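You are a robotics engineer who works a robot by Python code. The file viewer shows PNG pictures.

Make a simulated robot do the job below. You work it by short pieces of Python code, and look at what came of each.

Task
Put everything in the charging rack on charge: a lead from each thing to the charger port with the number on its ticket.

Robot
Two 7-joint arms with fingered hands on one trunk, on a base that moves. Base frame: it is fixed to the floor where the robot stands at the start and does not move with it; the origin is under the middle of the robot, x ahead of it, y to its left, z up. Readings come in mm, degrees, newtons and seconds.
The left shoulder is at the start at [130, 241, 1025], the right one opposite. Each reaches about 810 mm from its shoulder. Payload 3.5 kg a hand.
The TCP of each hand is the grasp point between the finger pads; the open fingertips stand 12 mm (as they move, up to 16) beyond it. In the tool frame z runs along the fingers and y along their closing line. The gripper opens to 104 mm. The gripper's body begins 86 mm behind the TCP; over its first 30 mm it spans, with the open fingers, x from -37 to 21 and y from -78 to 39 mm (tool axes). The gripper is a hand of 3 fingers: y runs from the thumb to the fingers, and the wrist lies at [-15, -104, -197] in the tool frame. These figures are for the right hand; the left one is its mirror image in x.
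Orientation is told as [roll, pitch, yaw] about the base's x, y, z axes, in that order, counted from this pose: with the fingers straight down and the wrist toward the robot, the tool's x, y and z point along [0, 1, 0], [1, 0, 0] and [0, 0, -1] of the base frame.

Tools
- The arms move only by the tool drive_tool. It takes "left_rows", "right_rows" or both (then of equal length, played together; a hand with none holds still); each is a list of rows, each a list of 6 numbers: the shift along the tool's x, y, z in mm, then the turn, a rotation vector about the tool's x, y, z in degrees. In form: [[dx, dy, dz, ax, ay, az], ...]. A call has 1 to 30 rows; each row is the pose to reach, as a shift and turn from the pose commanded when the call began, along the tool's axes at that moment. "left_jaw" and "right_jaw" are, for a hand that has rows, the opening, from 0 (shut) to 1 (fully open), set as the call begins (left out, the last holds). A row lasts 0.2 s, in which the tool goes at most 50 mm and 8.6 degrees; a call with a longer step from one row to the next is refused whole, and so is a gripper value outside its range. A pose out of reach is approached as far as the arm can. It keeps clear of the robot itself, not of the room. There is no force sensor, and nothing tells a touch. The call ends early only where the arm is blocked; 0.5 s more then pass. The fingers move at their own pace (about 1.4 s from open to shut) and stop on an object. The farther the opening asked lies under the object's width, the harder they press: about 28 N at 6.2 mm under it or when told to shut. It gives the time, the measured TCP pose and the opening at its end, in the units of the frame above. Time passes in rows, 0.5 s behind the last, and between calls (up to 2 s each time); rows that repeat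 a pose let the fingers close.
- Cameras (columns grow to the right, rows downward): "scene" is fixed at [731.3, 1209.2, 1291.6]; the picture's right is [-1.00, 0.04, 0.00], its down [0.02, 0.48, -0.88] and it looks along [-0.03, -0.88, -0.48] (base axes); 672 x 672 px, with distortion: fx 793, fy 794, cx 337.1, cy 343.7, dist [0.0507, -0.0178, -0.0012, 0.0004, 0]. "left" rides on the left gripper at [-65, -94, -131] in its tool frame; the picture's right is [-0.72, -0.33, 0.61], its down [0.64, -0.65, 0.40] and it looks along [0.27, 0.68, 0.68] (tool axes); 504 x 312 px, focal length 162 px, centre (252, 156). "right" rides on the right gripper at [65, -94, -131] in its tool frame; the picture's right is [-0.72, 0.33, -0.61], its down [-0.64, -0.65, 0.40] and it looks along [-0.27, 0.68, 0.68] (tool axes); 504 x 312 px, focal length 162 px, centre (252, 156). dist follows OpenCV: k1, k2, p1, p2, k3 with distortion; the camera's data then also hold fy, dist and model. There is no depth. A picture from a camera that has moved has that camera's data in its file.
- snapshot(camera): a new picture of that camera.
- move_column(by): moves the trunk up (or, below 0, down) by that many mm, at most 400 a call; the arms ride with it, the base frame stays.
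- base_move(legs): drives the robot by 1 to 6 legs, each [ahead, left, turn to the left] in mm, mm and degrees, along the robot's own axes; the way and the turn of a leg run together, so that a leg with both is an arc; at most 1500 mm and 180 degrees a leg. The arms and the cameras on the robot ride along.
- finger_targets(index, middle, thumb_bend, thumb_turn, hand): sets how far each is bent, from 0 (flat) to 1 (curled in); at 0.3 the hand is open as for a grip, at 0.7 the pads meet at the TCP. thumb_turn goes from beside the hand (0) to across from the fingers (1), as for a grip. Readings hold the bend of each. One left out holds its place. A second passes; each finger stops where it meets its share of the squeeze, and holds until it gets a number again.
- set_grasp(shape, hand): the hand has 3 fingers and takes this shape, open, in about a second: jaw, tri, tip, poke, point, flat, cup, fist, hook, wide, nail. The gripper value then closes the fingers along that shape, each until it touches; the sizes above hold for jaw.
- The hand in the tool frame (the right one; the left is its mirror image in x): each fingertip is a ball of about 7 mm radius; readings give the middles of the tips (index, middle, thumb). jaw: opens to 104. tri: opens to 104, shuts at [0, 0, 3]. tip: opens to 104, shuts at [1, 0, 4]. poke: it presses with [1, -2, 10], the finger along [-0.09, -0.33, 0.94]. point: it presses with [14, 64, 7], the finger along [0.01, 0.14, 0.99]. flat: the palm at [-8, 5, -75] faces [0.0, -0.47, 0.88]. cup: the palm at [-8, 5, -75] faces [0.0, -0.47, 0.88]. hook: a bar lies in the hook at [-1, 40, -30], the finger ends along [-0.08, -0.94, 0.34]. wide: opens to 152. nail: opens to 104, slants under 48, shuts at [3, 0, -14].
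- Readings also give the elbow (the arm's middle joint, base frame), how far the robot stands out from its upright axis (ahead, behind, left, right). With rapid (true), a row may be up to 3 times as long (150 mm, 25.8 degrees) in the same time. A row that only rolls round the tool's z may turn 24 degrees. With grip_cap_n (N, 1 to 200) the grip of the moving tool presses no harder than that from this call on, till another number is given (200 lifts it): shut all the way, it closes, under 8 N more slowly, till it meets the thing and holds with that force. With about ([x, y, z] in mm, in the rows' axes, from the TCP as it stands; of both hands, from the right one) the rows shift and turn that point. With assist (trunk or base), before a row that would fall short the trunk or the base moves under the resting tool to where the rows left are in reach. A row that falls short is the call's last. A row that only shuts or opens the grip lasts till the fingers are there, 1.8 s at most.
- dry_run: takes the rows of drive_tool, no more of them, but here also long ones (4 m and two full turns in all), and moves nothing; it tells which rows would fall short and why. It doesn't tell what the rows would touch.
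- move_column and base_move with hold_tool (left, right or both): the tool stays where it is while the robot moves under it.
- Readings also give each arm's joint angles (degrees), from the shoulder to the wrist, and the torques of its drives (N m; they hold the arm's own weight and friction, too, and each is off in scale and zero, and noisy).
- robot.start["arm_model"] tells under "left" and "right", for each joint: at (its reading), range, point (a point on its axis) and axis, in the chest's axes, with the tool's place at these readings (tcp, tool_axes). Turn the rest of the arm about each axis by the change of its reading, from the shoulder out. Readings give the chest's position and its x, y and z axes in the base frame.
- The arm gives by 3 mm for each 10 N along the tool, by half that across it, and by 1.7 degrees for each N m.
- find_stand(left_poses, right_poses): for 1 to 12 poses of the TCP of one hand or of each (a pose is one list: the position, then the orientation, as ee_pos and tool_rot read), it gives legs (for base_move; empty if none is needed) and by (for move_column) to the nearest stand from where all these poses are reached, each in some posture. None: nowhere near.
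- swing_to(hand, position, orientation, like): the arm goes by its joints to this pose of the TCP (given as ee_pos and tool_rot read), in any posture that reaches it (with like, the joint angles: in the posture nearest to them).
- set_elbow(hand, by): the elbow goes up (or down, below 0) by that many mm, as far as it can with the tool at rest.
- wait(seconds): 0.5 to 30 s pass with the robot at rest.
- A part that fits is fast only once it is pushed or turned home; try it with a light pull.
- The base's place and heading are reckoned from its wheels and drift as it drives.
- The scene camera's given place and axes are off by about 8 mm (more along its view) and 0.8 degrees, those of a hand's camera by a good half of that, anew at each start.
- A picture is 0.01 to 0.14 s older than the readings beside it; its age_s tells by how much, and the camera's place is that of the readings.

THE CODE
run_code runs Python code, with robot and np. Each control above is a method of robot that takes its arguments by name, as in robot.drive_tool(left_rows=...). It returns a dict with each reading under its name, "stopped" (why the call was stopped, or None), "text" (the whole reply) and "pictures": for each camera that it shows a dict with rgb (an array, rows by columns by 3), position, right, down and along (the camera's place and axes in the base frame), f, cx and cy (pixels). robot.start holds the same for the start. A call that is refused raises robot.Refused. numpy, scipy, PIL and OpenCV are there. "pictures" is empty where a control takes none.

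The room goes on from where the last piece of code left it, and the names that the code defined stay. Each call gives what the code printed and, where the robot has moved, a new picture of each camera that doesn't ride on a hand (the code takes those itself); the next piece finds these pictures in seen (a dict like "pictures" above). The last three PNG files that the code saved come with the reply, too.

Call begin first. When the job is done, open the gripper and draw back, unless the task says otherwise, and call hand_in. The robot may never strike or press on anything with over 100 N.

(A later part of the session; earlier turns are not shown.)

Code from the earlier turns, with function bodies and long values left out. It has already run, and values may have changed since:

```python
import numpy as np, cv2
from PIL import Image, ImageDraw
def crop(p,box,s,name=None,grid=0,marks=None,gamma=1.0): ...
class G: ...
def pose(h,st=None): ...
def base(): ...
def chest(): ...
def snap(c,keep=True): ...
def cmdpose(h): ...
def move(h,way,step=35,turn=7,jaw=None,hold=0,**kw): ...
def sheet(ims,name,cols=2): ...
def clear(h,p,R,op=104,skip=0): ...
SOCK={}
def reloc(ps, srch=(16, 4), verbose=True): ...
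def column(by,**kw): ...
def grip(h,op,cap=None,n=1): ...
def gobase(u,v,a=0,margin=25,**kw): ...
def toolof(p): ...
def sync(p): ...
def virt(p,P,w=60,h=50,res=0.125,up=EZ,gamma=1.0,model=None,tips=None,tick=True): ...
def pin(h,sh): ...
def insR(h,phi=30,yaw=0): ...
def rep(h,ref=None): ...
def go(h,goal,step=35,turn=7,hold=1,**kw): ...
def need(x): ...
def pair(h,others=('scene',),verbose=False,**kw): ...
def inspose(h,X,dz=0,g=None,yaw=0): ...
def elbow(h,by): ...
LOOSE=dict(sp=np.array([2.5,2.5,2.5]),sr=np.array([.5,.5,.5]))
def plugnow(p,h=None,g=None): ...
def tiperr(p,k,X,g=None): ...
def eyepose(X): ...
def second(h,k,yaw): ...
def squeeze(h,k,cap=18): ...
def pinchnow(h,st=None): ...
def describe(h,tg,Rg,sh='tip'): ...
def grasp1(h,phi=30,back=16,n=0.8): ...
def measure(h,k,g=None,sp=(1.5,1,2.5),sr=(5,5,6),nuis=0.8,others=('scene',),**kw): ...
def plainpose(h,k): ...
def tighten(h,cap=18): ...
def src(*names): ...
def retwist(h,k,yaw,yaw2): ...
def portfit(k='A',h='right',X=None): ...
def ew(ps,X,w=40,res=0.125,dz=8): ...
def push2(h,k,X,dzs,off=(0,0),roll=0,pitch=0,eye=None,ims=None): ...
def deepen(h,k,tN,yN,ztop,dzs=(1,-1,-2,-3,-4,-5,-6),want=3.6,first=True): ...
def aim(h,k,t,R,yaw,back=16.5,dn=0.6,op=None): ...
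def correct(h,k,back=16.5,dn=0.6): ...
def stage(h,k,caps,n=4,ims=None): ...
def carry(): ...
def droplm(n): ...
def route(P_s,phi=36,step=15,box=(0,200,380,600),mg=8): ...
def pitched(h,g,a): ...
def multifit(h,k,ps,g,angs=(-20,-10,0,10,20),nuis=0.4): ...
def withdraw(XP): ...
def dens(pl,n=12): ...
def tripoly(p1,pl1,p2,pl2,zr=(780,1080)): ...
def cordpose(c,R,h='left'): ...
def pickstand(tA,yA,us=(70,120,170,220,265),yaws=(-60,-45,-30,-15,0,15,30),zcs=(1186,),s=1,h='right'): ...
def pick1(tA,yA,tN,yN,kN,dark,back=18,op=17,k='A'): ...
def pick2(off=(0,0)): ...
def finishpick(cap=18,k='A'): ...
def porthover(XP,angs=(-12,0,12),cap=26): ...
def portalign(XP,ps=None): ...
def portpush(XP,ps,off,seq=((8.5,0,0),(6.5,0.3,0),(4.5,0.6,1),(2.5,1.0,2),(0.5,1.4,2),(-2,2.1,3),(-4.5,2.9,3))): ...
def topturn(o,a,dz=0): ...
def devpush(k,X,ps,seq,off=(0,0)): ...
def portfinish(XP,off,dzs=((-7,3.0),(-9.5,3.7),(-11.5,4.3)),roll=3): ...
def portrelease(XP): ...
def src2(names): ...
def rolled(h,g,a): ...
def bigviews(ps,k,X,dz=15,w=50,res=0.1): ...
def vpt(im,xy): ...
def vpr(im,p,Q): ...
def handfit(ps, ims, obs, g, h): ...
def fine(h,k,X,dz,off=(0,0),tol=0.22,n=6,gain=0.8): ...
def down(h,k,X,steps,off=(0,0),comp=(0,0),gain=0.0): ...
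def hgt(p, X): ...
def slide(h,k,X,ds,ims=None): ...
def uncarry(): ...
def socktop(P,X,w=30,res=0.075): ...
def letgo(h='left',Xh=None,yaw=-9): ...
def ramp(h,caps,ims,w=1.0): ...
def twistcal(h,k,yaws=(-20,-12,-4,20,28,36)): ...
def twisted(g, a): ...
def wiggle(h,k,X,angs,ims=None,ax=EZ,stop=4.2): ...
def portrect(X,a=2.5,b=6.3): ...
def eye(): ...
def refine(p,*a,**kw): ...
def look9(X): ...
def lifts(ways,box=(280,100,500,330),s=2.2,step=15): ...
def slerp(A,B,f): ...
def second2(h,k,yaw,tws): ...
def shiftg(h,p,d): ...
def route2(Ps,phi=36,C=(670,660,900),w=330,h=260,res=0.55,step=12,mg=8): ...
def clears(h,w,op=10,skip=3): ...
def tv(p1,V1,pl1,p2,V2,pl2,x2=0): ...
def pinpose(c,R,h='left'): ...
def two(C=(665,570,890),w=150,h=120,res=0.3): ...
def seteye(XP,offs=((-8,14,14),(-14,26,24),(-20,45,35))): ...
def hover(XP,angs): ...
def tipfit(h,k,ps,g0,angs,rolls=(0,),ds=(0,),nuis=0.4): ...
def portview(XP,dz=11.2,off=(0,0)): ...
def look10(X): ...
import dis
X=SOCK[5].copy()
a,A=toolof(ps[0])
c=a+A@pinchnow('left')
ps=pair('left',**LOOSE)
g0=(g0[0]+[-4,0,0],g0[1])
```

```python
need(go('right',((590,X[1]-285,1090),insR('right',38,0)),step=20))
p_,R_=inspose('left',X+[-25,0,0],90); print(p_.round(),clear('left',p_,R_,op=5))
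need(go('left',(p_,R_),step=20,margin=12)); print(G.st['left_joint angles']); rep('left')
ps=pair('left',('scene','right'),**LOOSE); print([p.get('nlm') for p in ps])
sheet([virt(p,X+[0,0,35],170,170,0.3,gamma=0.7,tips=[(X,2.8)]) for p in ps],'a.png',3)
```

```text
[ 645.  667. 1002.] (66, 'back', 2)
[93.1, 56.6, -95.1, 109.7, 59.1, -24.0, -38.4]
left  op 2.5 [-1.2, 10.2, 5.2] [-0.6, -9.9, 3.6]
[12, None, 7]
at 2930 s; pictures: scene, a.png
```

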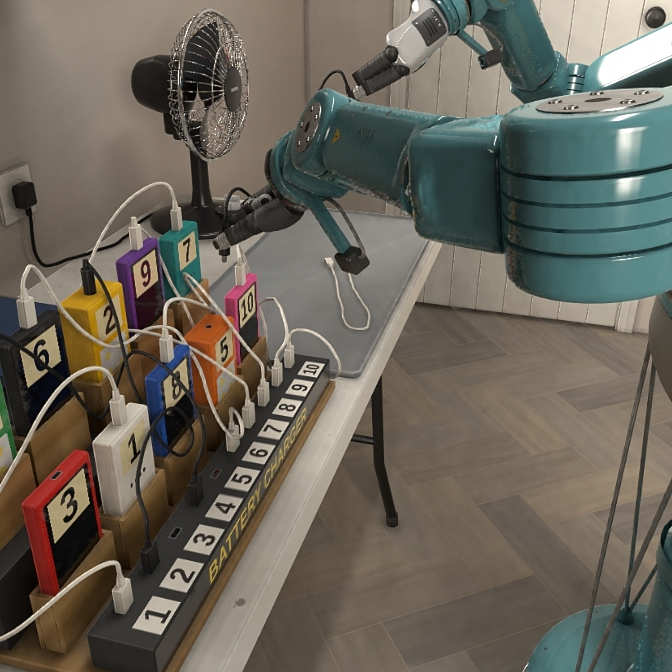

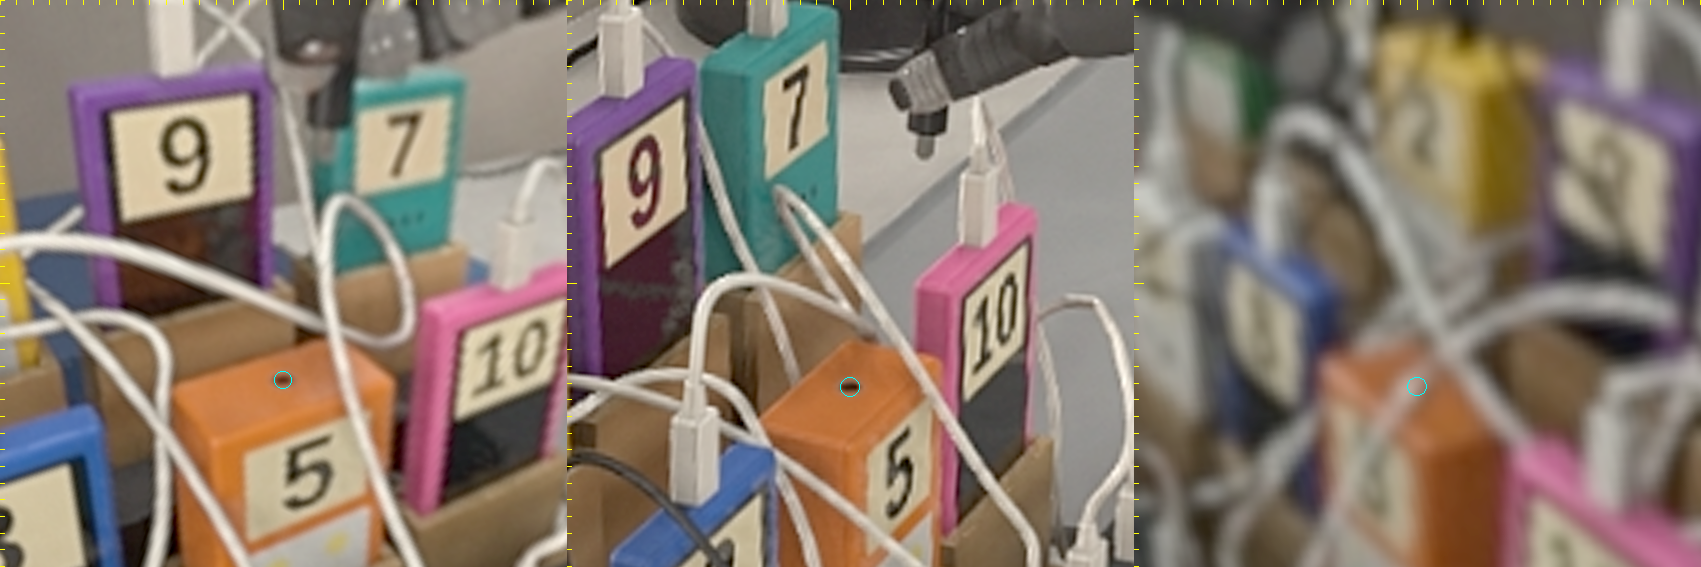

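```python
elbow('left',-35); print(G.st['left_joint angles'])
for du,dz in [(-32,50),(-32,28)]:
    p_,R_=inspose('left',X+[du,2,0],dz); print(clears('left',(p_,R_))); need(move('left',(p_,R_),step=10,hold=2))
print(G.st['left_joint angles']); rep('left')
ps=pair('left',('scene',),**LOOSE); print([p.get('nlm') for p in ps]); t_,R_=plugnow(ps[0]); print(tiperr(ps[0],'B',X))
sheet([virt(p,X+[-15,0,25],90,90,0.15,gamma=0.7,tips=[(X,2.8)],model=('B',t_,R_)) for p in ps],'a.png',3)
```

```text
[79.8, 56.2, -78.0, 109.9, 61.7, -31.2, -46.9]
{}
{}
[71.3, 55.5, -78.8, 107.6, 52.7, -24.8, -44.7]
left  op 2.5 [-1.2, 10.2, 5.2] [-0.6, -9.9, 3.6]
[14, None]
(array([-33.34,   3.69,  18.69]), array([-0.01,  0.4 ,  0.45]))
at 2933 s; pictures: scene, a.png
```

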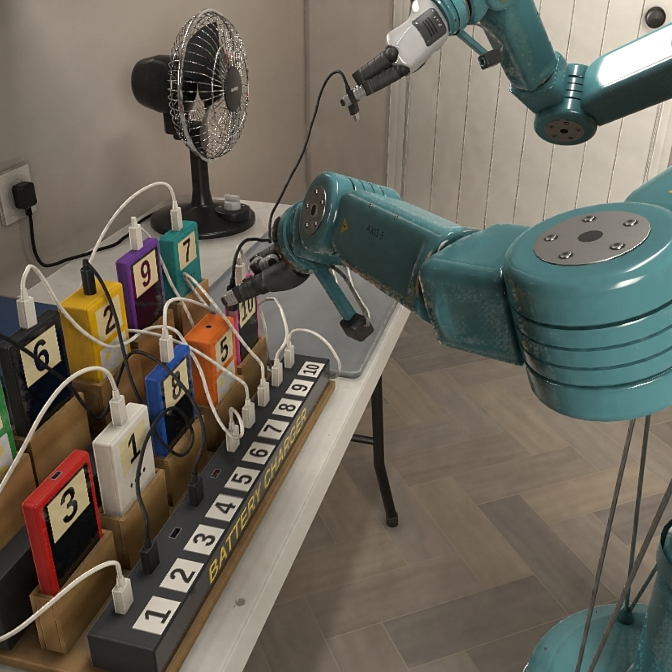

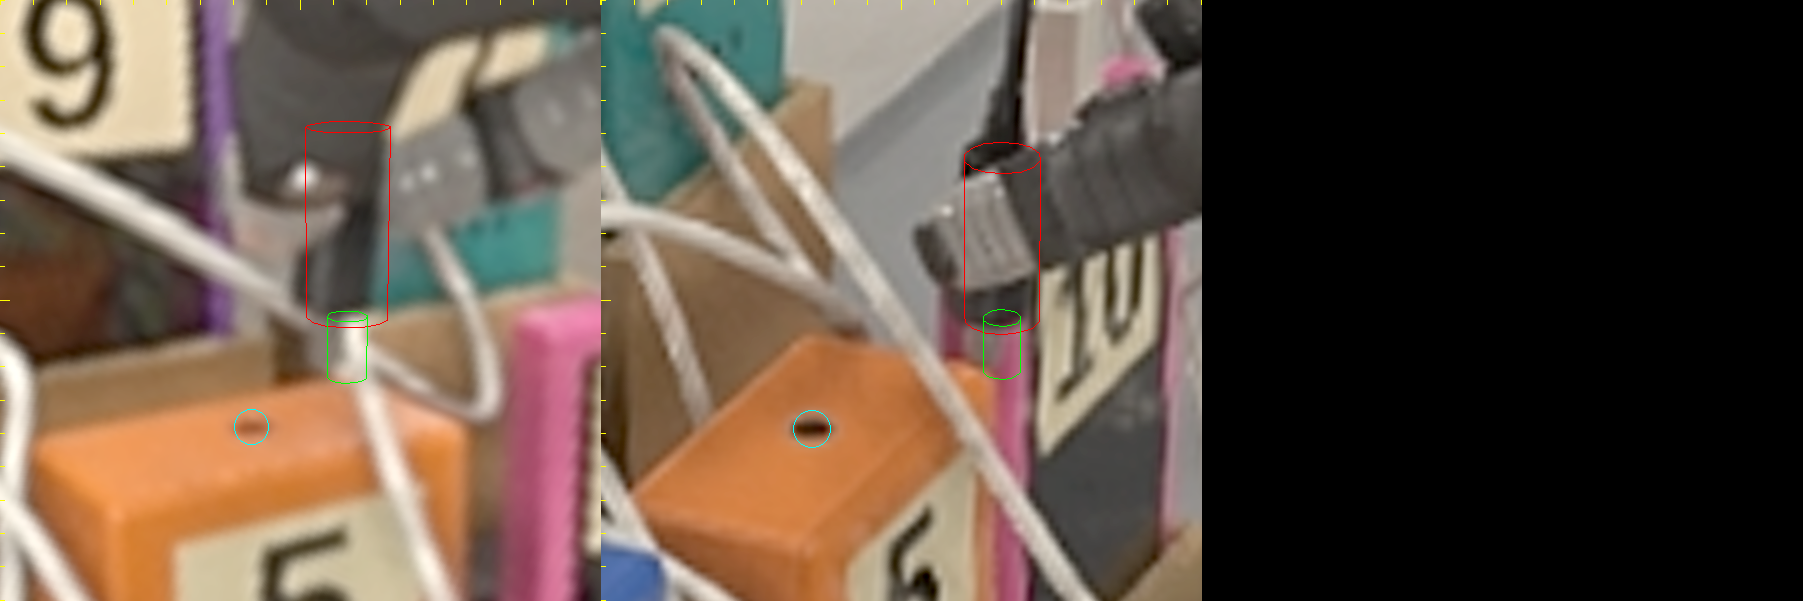

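```python
import linecache
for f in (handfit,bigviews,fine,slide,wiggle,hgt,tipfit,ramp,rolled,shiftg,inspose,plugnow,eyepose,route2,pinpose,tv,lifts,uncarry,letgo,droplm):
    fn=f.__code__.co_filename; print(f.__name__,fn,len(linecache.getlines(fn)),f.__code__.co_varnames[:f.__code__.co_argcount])
dis.dis(handfit)
```

```text
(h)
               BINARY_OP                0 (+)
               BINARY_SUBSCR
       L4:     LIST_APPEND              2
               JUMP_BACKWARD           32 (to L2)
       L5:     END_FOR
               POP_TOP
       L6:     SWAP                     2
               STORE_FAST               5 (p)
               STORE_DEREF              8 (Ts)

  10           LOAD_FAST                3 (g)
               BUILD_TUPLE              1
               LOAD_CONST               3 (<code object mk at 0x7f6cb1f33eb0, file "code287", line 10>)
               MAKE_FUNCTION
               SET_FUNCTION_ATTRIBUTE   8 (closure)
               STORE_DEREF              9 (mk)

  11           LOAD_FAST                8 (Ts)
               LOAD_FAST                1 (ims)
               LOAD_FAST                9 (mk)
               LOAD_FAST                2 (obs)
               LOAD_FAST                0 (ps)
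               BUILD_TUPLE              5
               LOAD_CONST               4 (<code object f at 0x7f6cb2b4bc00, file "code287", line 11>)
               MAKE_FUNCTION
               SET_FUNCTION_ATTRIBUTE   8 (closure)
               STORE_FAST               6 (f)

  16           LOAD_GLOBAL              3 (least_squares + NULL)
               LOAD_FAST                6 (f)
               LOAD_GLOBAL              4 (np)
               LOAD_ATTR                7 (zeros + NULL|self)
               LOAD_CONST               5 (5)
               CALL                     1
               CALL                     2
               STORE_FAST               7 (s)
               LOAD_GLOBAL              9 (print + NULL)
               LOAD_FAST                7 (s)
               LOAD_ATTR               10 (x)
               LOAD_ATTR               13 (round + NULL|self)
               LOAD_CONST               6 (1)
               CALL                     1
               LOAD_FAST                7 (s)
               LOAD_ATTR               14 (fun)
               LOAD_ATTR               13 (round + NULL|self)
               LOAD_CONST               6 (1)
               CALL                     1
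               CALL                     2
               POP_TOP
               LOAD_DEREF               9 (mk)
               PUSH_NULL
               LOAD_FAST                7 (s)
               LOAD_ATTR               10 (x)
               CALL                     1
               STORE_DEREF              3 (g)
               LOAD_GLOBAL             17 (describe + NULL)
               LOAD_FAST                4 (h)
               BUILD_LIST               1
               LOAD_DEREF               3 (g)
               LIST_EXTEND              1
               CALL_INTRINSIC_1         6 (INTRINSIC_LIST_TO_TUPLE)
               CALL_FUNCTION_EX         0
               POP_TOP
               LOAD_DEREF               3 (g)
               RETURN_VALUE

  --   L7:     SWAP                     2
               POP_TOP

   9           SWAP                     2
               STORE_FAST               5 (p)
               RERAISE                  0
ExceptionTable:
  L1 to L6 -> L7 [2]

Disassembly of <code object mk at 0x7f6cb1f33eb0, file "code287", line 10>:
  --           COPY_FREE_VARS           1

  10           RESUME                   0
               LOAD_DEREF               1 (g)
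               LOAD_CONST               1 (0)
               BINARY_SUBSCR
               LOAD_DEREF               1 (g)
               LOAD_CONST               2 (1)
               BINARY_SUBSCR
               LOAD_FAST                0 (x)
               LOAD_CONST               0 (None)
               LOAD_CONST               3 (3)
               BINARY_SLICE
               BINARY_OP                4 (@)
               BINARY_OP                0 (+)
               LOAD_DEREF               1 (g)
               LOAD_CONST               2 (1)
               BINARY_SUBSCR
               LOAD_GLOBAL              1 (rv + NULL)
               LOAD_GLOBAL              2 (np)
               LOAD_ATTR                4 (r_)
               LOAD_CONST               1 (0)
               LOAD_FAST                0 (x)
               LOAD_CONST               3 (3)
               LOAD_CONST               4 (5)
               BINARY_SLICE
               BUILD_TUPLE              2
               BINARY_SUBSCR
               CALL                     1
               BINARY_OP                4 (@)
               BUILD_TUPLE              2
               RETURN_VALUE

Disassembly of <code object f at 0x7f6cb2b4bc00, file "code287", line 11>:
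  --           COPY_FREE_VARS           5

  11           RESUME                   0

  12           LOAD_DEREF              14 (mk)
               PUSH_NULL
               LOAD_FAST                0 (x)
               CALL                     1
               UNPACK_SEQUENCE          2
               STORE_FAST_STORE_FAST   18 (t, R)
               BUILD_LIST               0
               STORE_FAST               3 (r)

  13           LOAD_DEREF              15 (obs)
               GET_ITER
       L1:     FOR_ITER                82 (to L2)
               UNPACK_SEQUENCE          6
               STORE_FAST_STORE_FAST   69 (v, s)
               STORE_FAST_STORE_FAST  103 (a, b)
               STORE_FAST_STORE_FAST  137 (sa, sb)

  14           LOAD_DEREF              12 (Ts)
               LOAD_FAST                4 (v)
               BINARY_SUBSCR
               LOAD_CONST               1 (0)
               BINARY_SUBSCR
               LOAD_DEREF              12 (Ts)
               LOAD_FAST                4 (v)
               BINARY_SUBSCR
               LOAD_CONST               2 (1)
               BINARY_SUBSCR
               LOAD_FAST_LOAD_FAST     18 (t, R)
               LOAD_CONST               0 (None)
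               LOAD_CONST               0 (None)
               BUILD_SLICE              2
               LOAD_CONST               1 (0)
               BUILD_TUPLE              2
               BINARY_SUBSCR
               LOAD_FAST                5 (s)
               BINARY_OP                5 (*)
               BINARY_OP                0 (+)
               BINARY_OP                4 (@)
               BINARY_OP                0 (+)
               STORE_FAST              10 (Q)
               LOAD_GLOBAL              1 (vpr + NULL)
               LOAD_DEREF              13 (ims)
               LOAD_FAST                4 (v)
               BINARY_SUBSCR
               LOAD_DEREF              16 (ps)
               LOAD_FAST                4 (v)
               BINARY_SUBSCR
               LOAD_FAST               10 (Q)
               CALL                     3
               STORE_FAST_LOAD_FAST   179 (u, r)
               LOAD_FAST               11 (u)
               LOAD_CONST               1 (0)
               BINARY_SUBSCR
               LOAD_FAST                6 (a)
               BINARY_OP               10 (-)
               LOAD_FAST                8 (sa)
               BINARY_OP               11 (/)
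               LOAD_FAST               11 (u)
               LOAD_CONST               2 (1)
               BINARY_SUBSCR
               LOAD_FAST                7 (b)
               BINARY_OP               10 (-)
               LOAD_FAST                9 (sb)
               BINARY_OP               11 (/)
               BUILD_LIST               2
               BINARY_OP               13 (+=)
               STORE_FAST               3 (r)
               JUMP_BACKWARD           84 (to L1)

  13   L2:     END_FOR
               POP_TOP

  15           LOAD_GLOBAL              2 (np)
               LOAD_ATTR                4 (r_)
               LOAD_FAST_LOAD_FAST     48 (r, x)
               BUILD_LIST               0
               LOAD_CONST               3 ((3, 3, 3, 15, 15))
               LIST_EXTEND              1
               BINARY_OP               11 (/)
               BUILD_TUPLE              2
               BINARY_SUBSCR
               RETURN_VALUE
at 2933 s; pictures: none, as the robot has not moved
```

```python
ims=[]
for du,dz in [(-30,17),(-18,16),(-9,16),(0,16)]:
    need(move('left',inspose('left',X+[du,-1,0],dz),step=5,hold=1))
    if du>-25:
        ps=pair('left',('scene',),**LOOSE); ims+=[virt(p,X+[-5,0,20],70,70,0.2,gamma=0.7,tips=[(X,2.8)]) for p in ps]
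rep('left'); print(tiperr(ps[0],'B',X)); sheet(ims[0::2]+ims[1::2],'a.png',3)
```

```text
left  op 2.5 [-1.2, 10.2, 5.2] [-0.6, -9.9, 3.6]
(array([-1.42,  0.2 ,  6.45]), array([0.14, 0.43, 0.46]))
at 2937 s; pictures: scene, a.png
```

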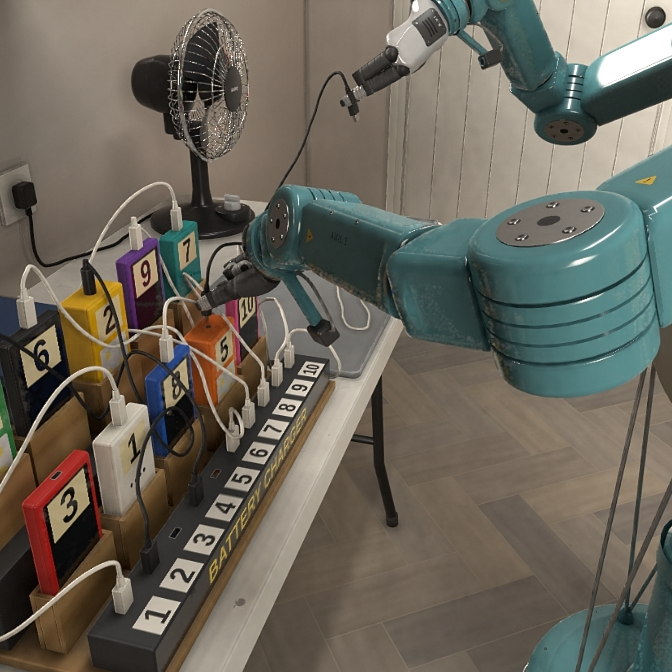

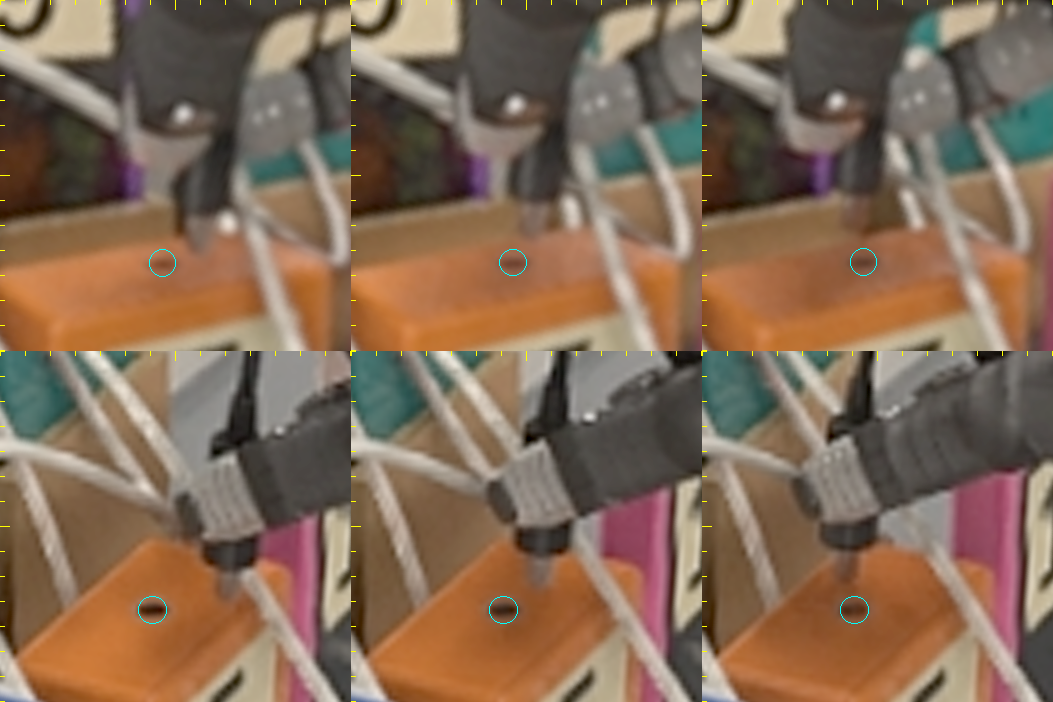

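```python
ps=pair('left',('scene',),**LOOSE); t_,R_=plugnow(ps[0])
V=[virt(p,X+[0,0,17],50,50,0.1,gamma=0.55) for p in ps]; M=[virt(p,X+[0,0,17],50,50,0.1,gamma=0.55,model=('B',t_,R_),tips=[(X,2.8)]) for p in ps]
sheet([V[0],M[0],V[1],M[1]],'a.png',2)
for p,v in zip(ps,V): print([vpr(v,p,t_+R_[:,0]*s).round() for s in (-26,0,8.7)])
```

```text
[array([256.,  10.]), array([256., 271.]), array([256., 354.])]
[array([260.,  33.]), array([261., 270.]), array([262., 348.])]
at 2937 s; pictures: a.png
```

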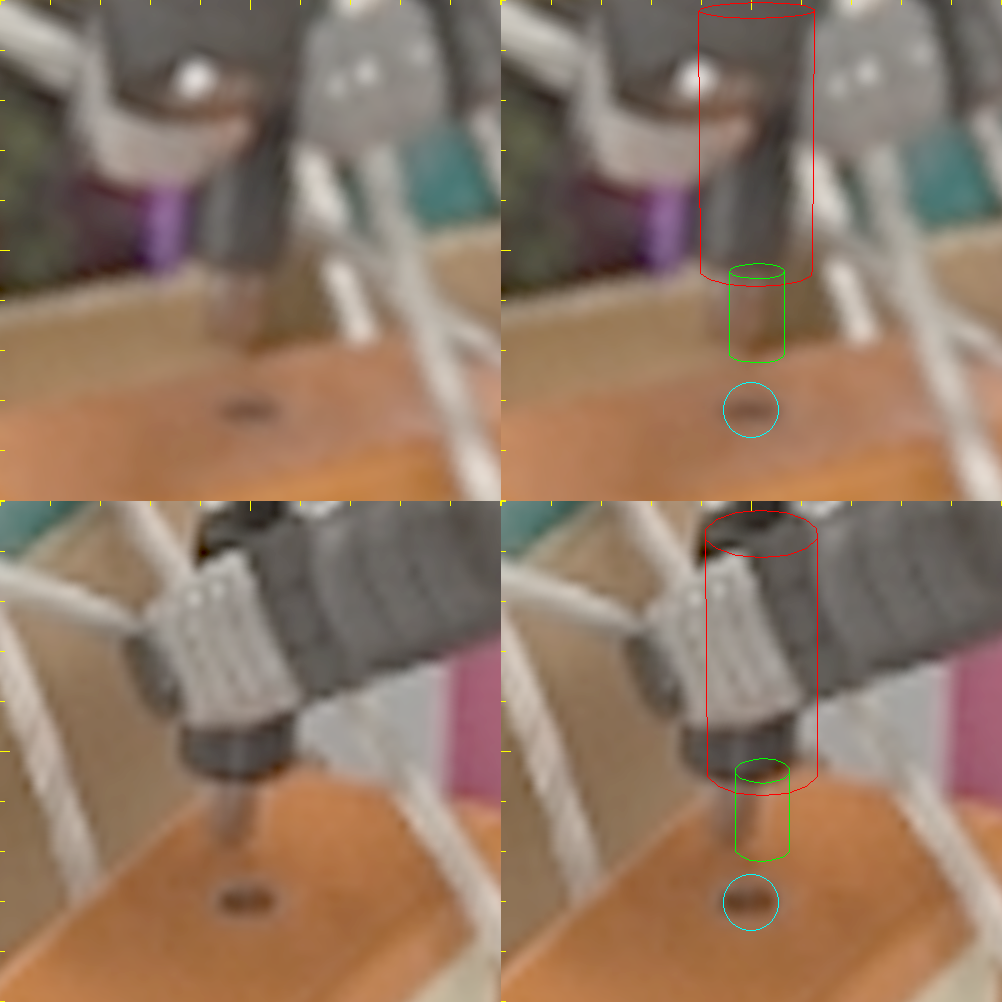

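```python
obs=[(0,0,240,258,4,5),(0,8.7,231,339,4,5),(0,-14,254,120,7,30),(1,0,242,255,4,7),(1,8.7,234,337,4,7),(1,-26,257,18,6,14)]
G.g['left']=handfit(ps,V,obs,G.g['left'],'left')
p=fine('left','B',X,13.5,gain=0.8,tol=0.3,n=4); rep('left')
def twoB(dz=12,w=40):
    ps=pair('left',('scene',),**LOOSE); t_,R_=plugnow(ps[0]); print('err',*[x.round(1) for x in tiperr(ps[0],'B',X)],ps[0].get('nlm'))
    V=[virt(p,X+[0,0,dz],w,w,w/500,gamma=0.55) for p in ps]; M=[virt(p,X+[0,0,dz],w,w,w/500,gamma=0.55,model=('B',t_,R_),tips=[(X,2.8)]) for p in ps]
    sheet([V[0],M[0],V[1],M[1]],'a.png',2)
    for p,v in zip(ps,V): print([vpr(v,p,t_+R_[:,0]*s).round() for s in (-26,0,8.7)],vpr(v,p,X).round())
    return ps,V
ps,V=twoB(17,50)
```

```text
[-1.2 -0.6 -2.   2.1 -5.3] [-0.  -0.3  0.2  0.1 -0.1 -0.  -0.3  0.4  0.2  0.2  0.2 -0.2 -0.4 -0.2 -0.7  0.1 -0.4]
left pinch(back,w,n) [17.  -0.8  3.3] rot(tw,pitch,yaw) [-0.2  8.3 -3.6] tip [-17.7  -0.3  22.1]
[0.92 1.6  2.84] [-1.4   1.    0.78] [ 0.34 -0.61  0.81] [ 0.44  0.83 -0.59] [0.37 0.88 0.2 ] 
left  op 1.9 [-1.2, 10.2, 5.2] [-0.6, -9.9, 3.6]
err [0.4 0.9 5. ] [ 5.4 -1.8  0.4] 14
[array([274.,  24.]), array([249., 282.]), array([241., 365.])] [250. 411.]
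[array([267.,  38.]), array([249., 280.]), array([243., 360.])] [250. 401.]
at 2939 s; pictures: scene, a.png
```

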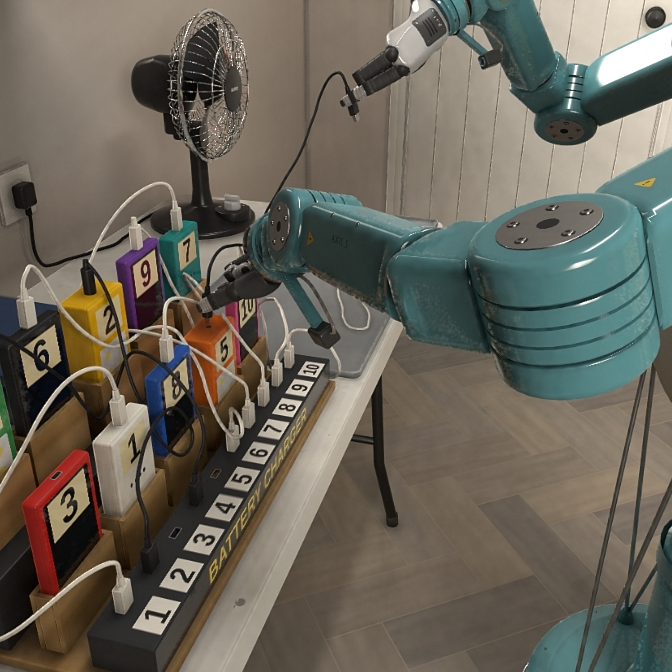

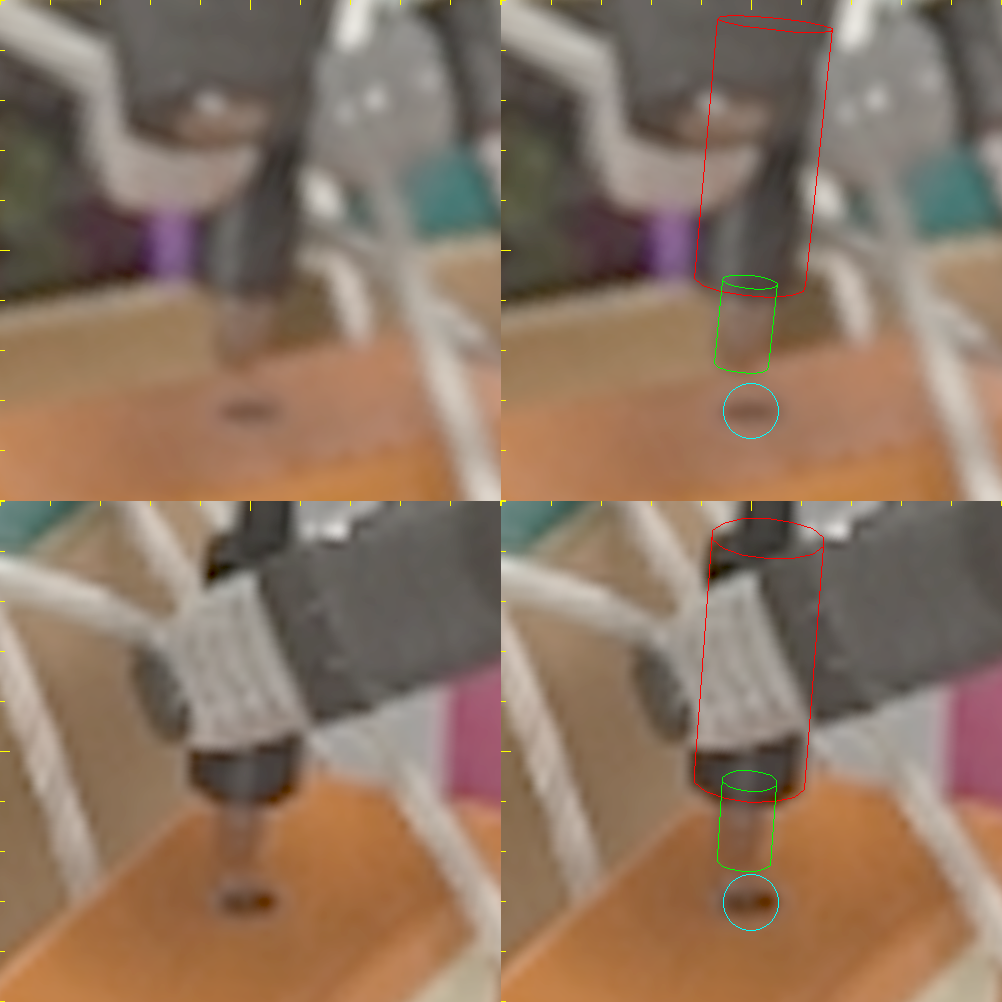

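```python
p_,R_=inspose('left',X,15); print(clears('left',(p_,R_)))
need(move('left',(p_,R_),step=3,turn=2,hold=2))
p=fine('left','B',X,12.5,gain=0.6,tol=0.3,n=5); rep('left'); print(G.st['left_joint angles'])
ps,V=twoB(17,50)
```

```text
{'front': (26, 3)}
[-1.86  2.1   2.41] [-0.44  0.81  0.84] [-0.29 -0.25 -0.27] 
left  op 2.9 [-1.2, 10.9, 3.1] [-0.7, -9.0, 4.0]
[75.7, 51.3, -85.5, 96.1, 71.5, -15.8, -58.2]
err [-0.3 -0.3  3.5] [0.4 0.2 0.4] 13
[array([255.,  38.]), array([254., 296.]), array([254., 380.])] [250. 412.]
[array([253.,  56.]), array([254., 292.]), array([254., 370.])] [250. 401.]
at 2942 s; pictures: scene, a.png
```

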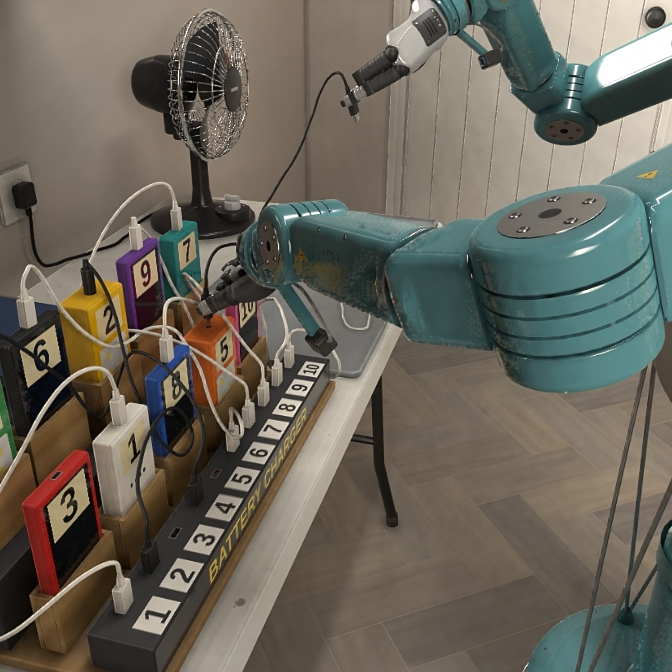

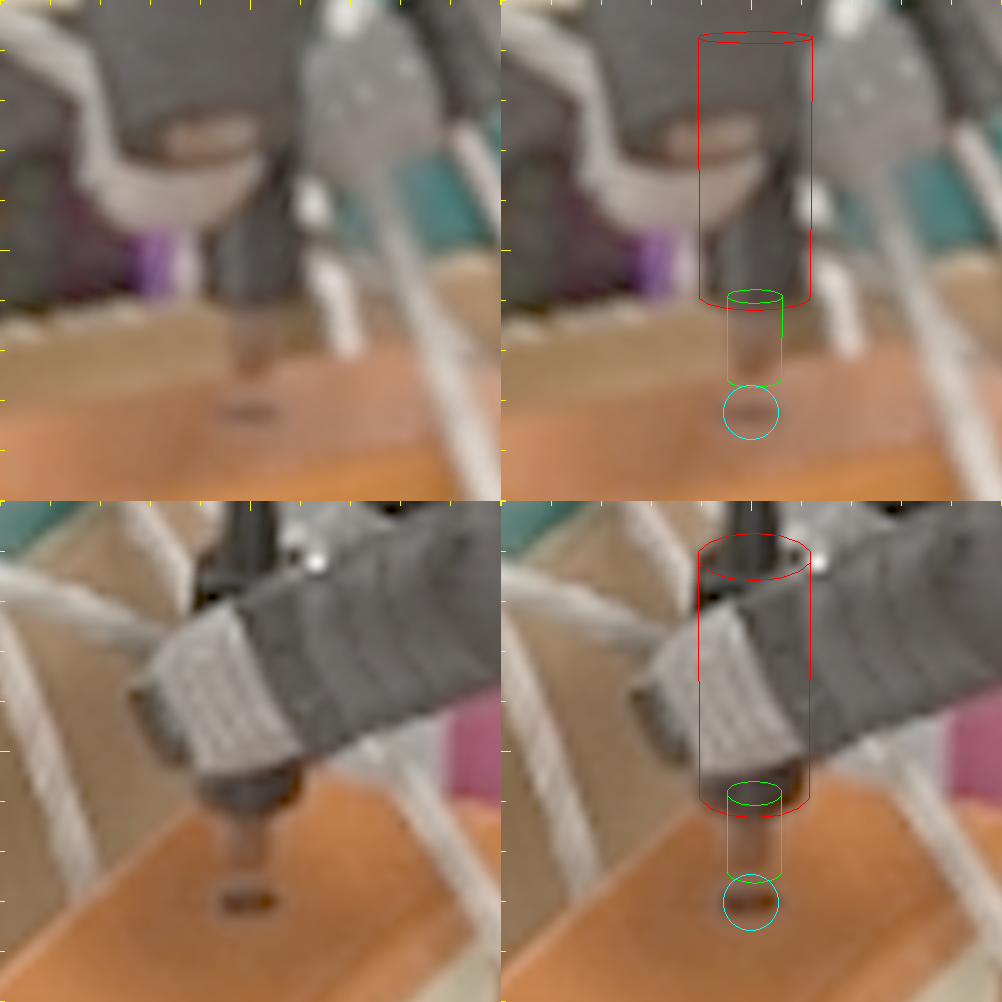

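```python
elbow('left',-35); print(G.st['left_joint angles'])
p=fine('left','B',X,10.2,gain=0.6,tol=0.25,n=6); rep('left'); print(G.st['left_joint angles'])
ps,V=twoB(8,30)
```

```text
[66.1, 50.1, -72.0, 96.1, 72.2, -22.2, -64.7]
[-0.42 -0.39  2.12] [-0.31 -0.17  1.15] [-0.25 -0.23  0.02] 
left  op 2.5 [-1.2, 10.9, 3.1] [-0.7, -9.0, 4.0]
[66.0, 50.0, -72.2, 95.9, 72.0, -21.8, -64.7]
err [-0.3 -0.2  1.5] [0.4 0.2 0.5] 12
[array([ 258., -223.]), array([256., 214.]), array([256., 354.])] [250. 377.]
[array([ 256., -179.]), array([256., 216.]), array([256., 346.])] [250. 369.]
at 2944 s; pictures: scene, a.png
```

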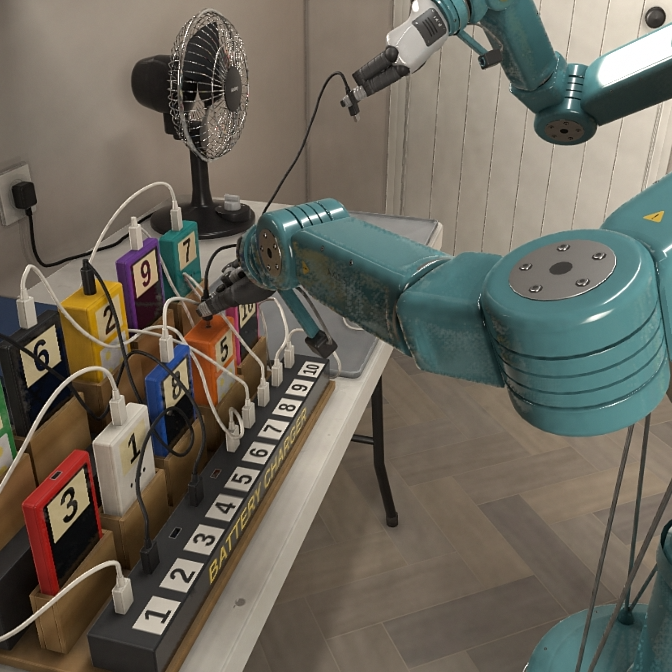

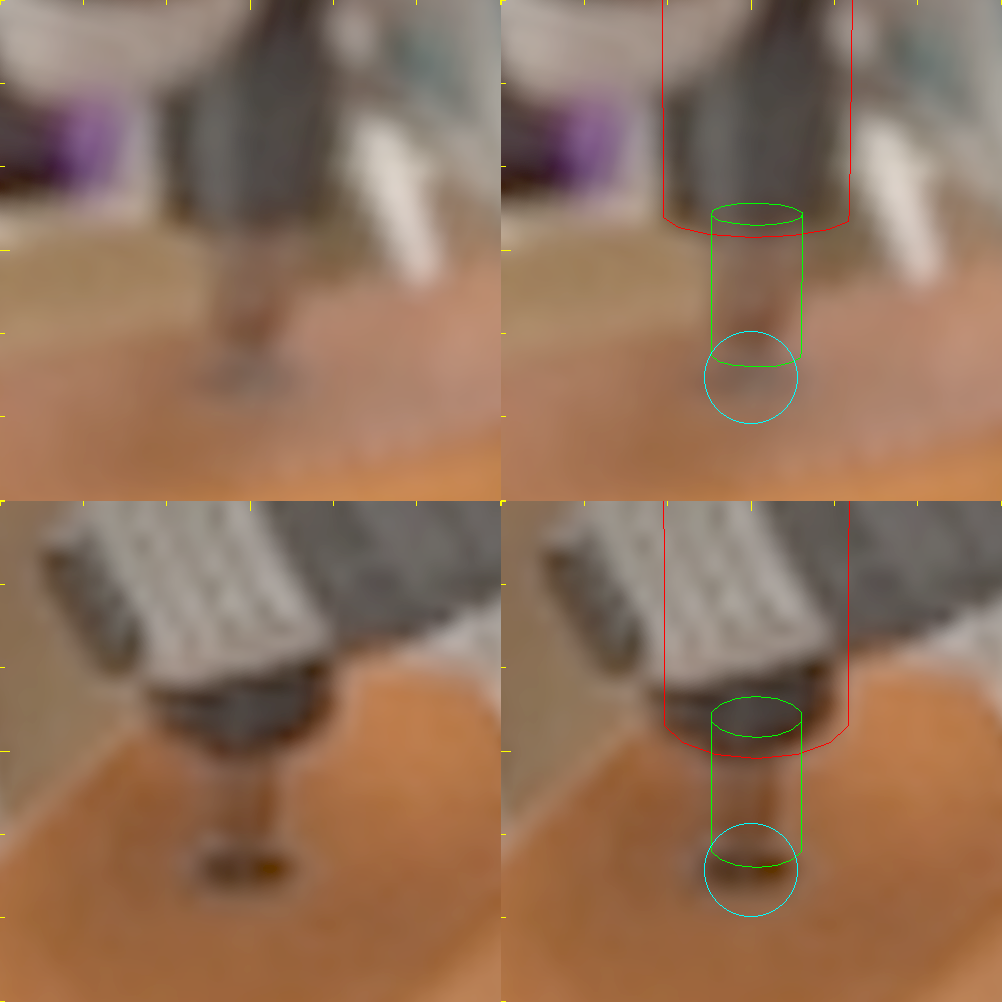

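```python
sync(ps[0]); G.tq0=np.array(G.st['left_joint torques']); ims=[]
slide('left','B',X,[(0,0,-1.5),(0,0,-1.5),(0,0,-1.5),(0,0,-1.5)],ims); sheet(ims,'a.png',4); rep('left')
```

```text
(0, 0, -1.5) is 8.30 pic 1.5 xy [-0.33 -0.07] F [0.  0.1 0.3] [0.7, -9.4, 3.8]
(0, 0, -1.5) is 7.35 pic 2.9 xy [-0.51 -0.86] F [-0.3  0.3  1.1] [0.7, -9.4, 3.8]
(0, 0, -1.5) is 6.66 pic 3.5 xy [-0.2  -0.17] F [ 0.6 -0.8  0.9] [0.7, -9.4, 3.8]
(0, 0, -1.5) is 5.72 pic 2.4 xy [-0.73 -0.19] F [-0.3 -0.3  2.3] [0.7, -9.4, 3.8]
left  op 1.5 [-1.2, 10.9, 3.1] [0.7, -9.4, 3.8]
at 2947 s; pictures: scene, a.png
```

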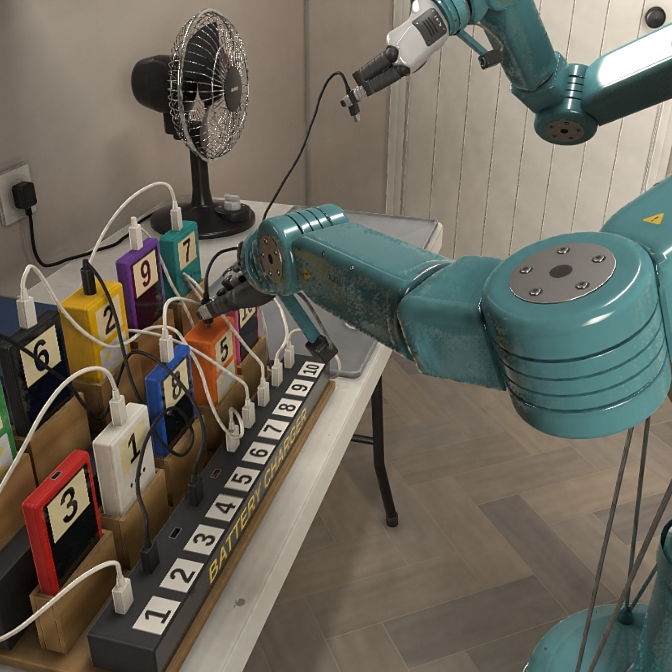

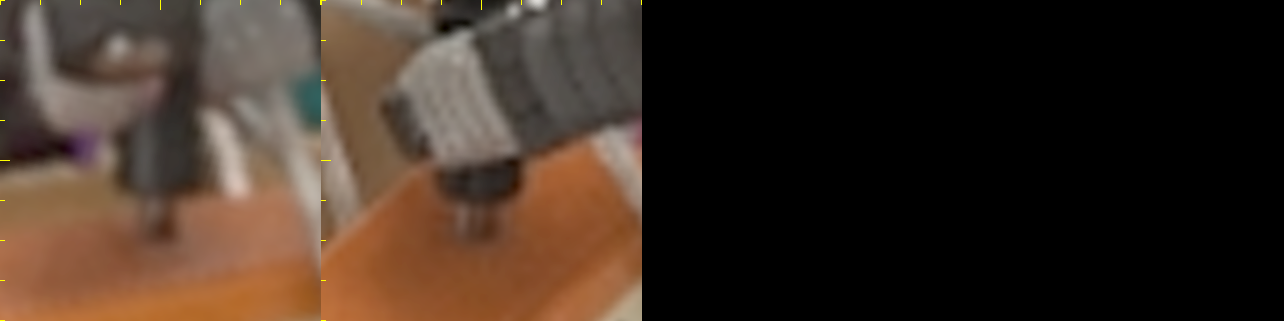

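```python
grip('left',0,cap=13,n=2); ims=[]
slide('left','B',X,[(0.2,0,-1.5),(0.2,0,-1.5)],ims); slide('left','B',X,[(0.1,0,-1.5),(0,0,-1.5)],ims); sheet(ims,'a.png',4); rep('left')
```

```text
(0.2, 0, -1.5) is 4.83 pic 1.6 xy [-0.83 -0.34] F [ 0.  -1.7  2.7] [1.0, -7.9, 2.8]
(0.2, 0, -1.5) is 3.45 pic 2.3 xy [-0.03 -1.28] F [-1.6 -0.6  4.3] [2.3, -8.0, 3.2]
(0.1, 0, -1.5) is 2.96 pic 1.9 xy [ 0.08 -1.32] F [-0.7 -1.3  4.4] [2.3, -8.0, 3.2]
(0, 0, -1.5) is 1.73 pic 1.1 xy [ 0.12 -0.93] F [-2.  -1.2  6.8] [2.3, -8.0, 3.2]
left  op 1.1 [0.0, 11.6, 5.0] [2.3, -8.0, 3.2]
at 2950 s; pictures: scene, a.png
```

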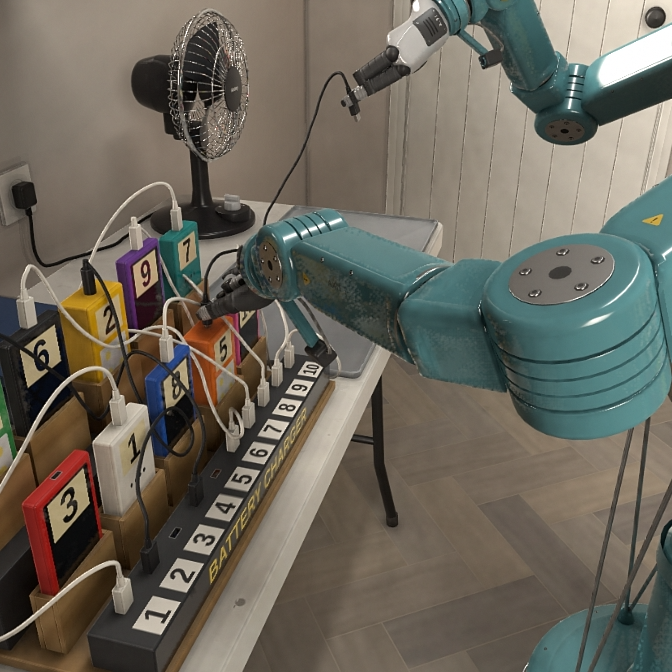

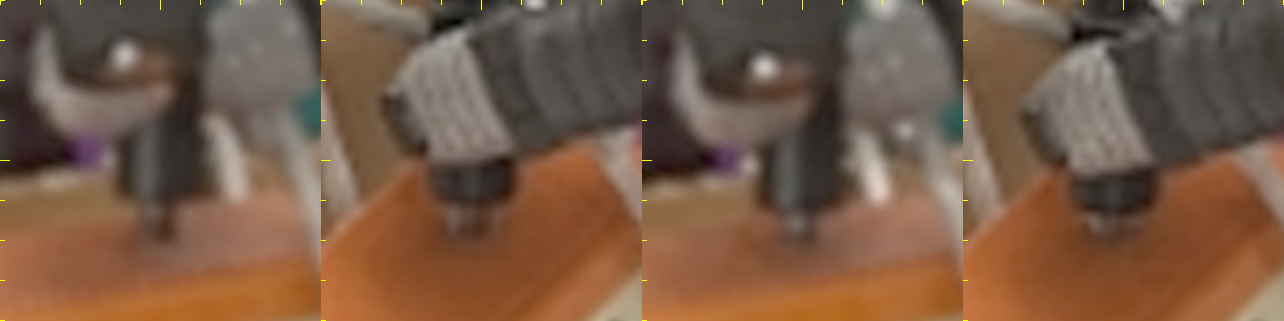

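```python
grip('left',0,cap=15,n=2); ims=[]
slide('left','B',X,[(-0.5,0.2,-1.5),(-0.4,0.2,-1.5)],ims); slide('left','B',X,[(-0.2,0,-1.5),(0,0,-1.5)],ims); sheet(ims,'a.png',4); rep('left')
```

```text
(-0.5, 0.2, -1.5) is 1.78 pic 1.1 xy [-1.04 -1.3 ] F [-0.7 -1.6  5.7] [2.3, -8.0, 3.2]
(-0.4, 0.2, -1.5) is 1.23 pic 1.3 xy [-1.58 -1.58] F [-0.  -1.8  6.4] [2.9, -7.6, 2.9]
(-0.2, 0, -1.5) is 0.29 pic 5.6 xy [-1.72 -1.45] F [-3.2 -0.9  9.5] [3.6, -6.5, 2.6]
(0, 0, -1.5) is -7.33 pic 1.5 xy [-4.23 -0.33] F [-2.6 -0.5  2. ] [1.7, -3.4, 2.7]
left  op 0.1 [-0.3, 7.5, 3.5] [1.7, -3.4, 2.7]
at 2955 s; pictures: scene, a.png
```

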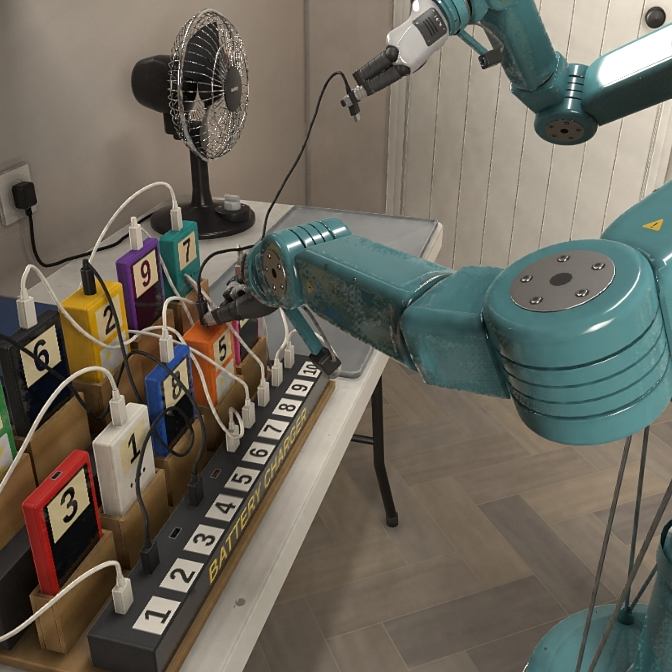

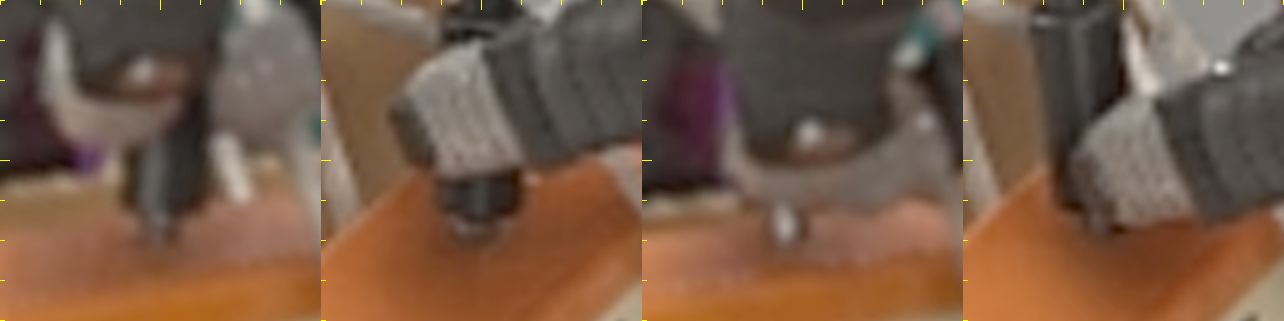

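```python
p_,R_=cmdpose('left'); need(move('left',[(p_+[-4,0,3],R_),(p_+[-12,0,10],R_)],step=3,hold=1)); grip('left',24,cap=200,n=5)
ps=pair('left',('scene',),**LOOSE)
V=[virt(p,X+[0,0,17],60,60,0.1,gamma=0.55,tips=[(X,2.8)]) for p in ps]; sheet(V,'a.png'); rep('left')
```

```text
left  op 25.1 [0.3, 18.8, 4.2] [-0.3, -20.2, 3.2]
at 2958 s; pictures: scene, a.png
```

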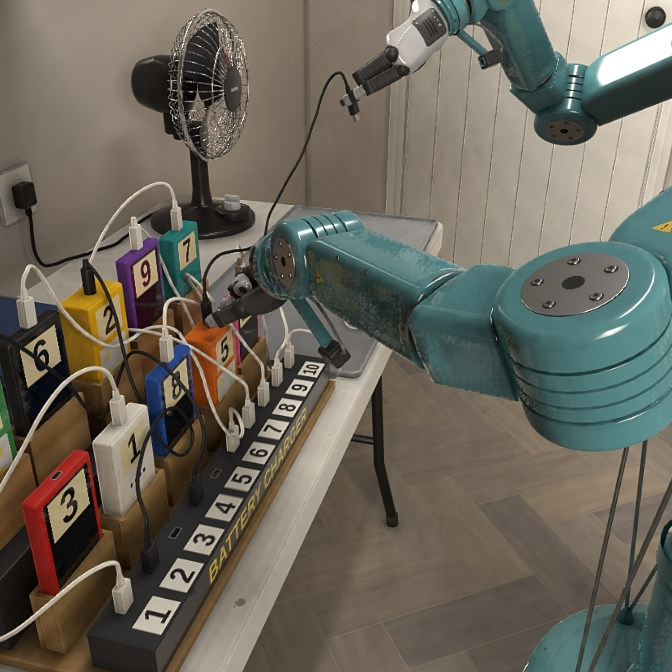

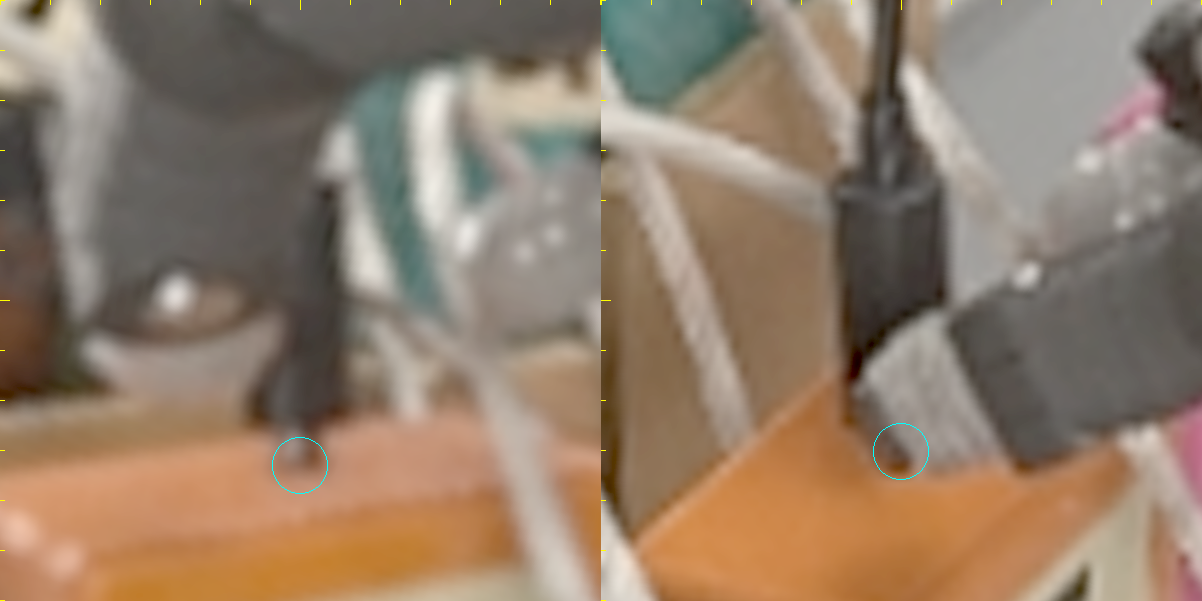

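```python
sync(ps[0]); Rg=G.g['left'][1]; c=pin('left','tip').copy(); c[1]=0.3
G.g['left']=(c-Rg@np.array([-18.5,0,0.6]),Rg); describe('left',*G.g['left'])
need(move('left',inspose('left',X+[-12,0,0],5),step=4,hold=1))
need(move('left',inspose('left',X,4.5),step=3,hold=2))
p=fine('left','B',X,4.5,gain=0.6,tol=0.3,n=4)
ps=pair('left',('scene',),**LOOSE); V=[virt(p,X+[0,0,17],60,60,0.125,gamma=0.55,tips=[(X,2.8)]) for p in ps]
sync(ps[0]); G.tq0=np.array(G.st['left_joint torques'])
grip('left',0,cap=4,n=8); rep('left')
ps=pair('left',('scene',),**LOOSE); V+=[virt(p,X+[0,0,17],60,60,0.125,gamma=0.55,tips=[(X,2.8)]) for p in ps]
sheet(V,'a.png')
```

```text
left pinch(back,w,n) [18.5 -0.7  0.6] rot(tw,pitch,yaw) [-0.2  8.3 -3.6] tip [-20.5  -1.3  20.8]
[-0.73  0.85  0.18] [-0.52 -0.05  0.27] [0.55 0.25 0.03] [-0.3  -0.96  0.35] [-0.48 -0.19  0.44] 
left  op 8.3 [-0.6, 10.4, 4.6] [0.0, -10.6, 3.6]
at 2965 s; pictures: scene, a.png
```

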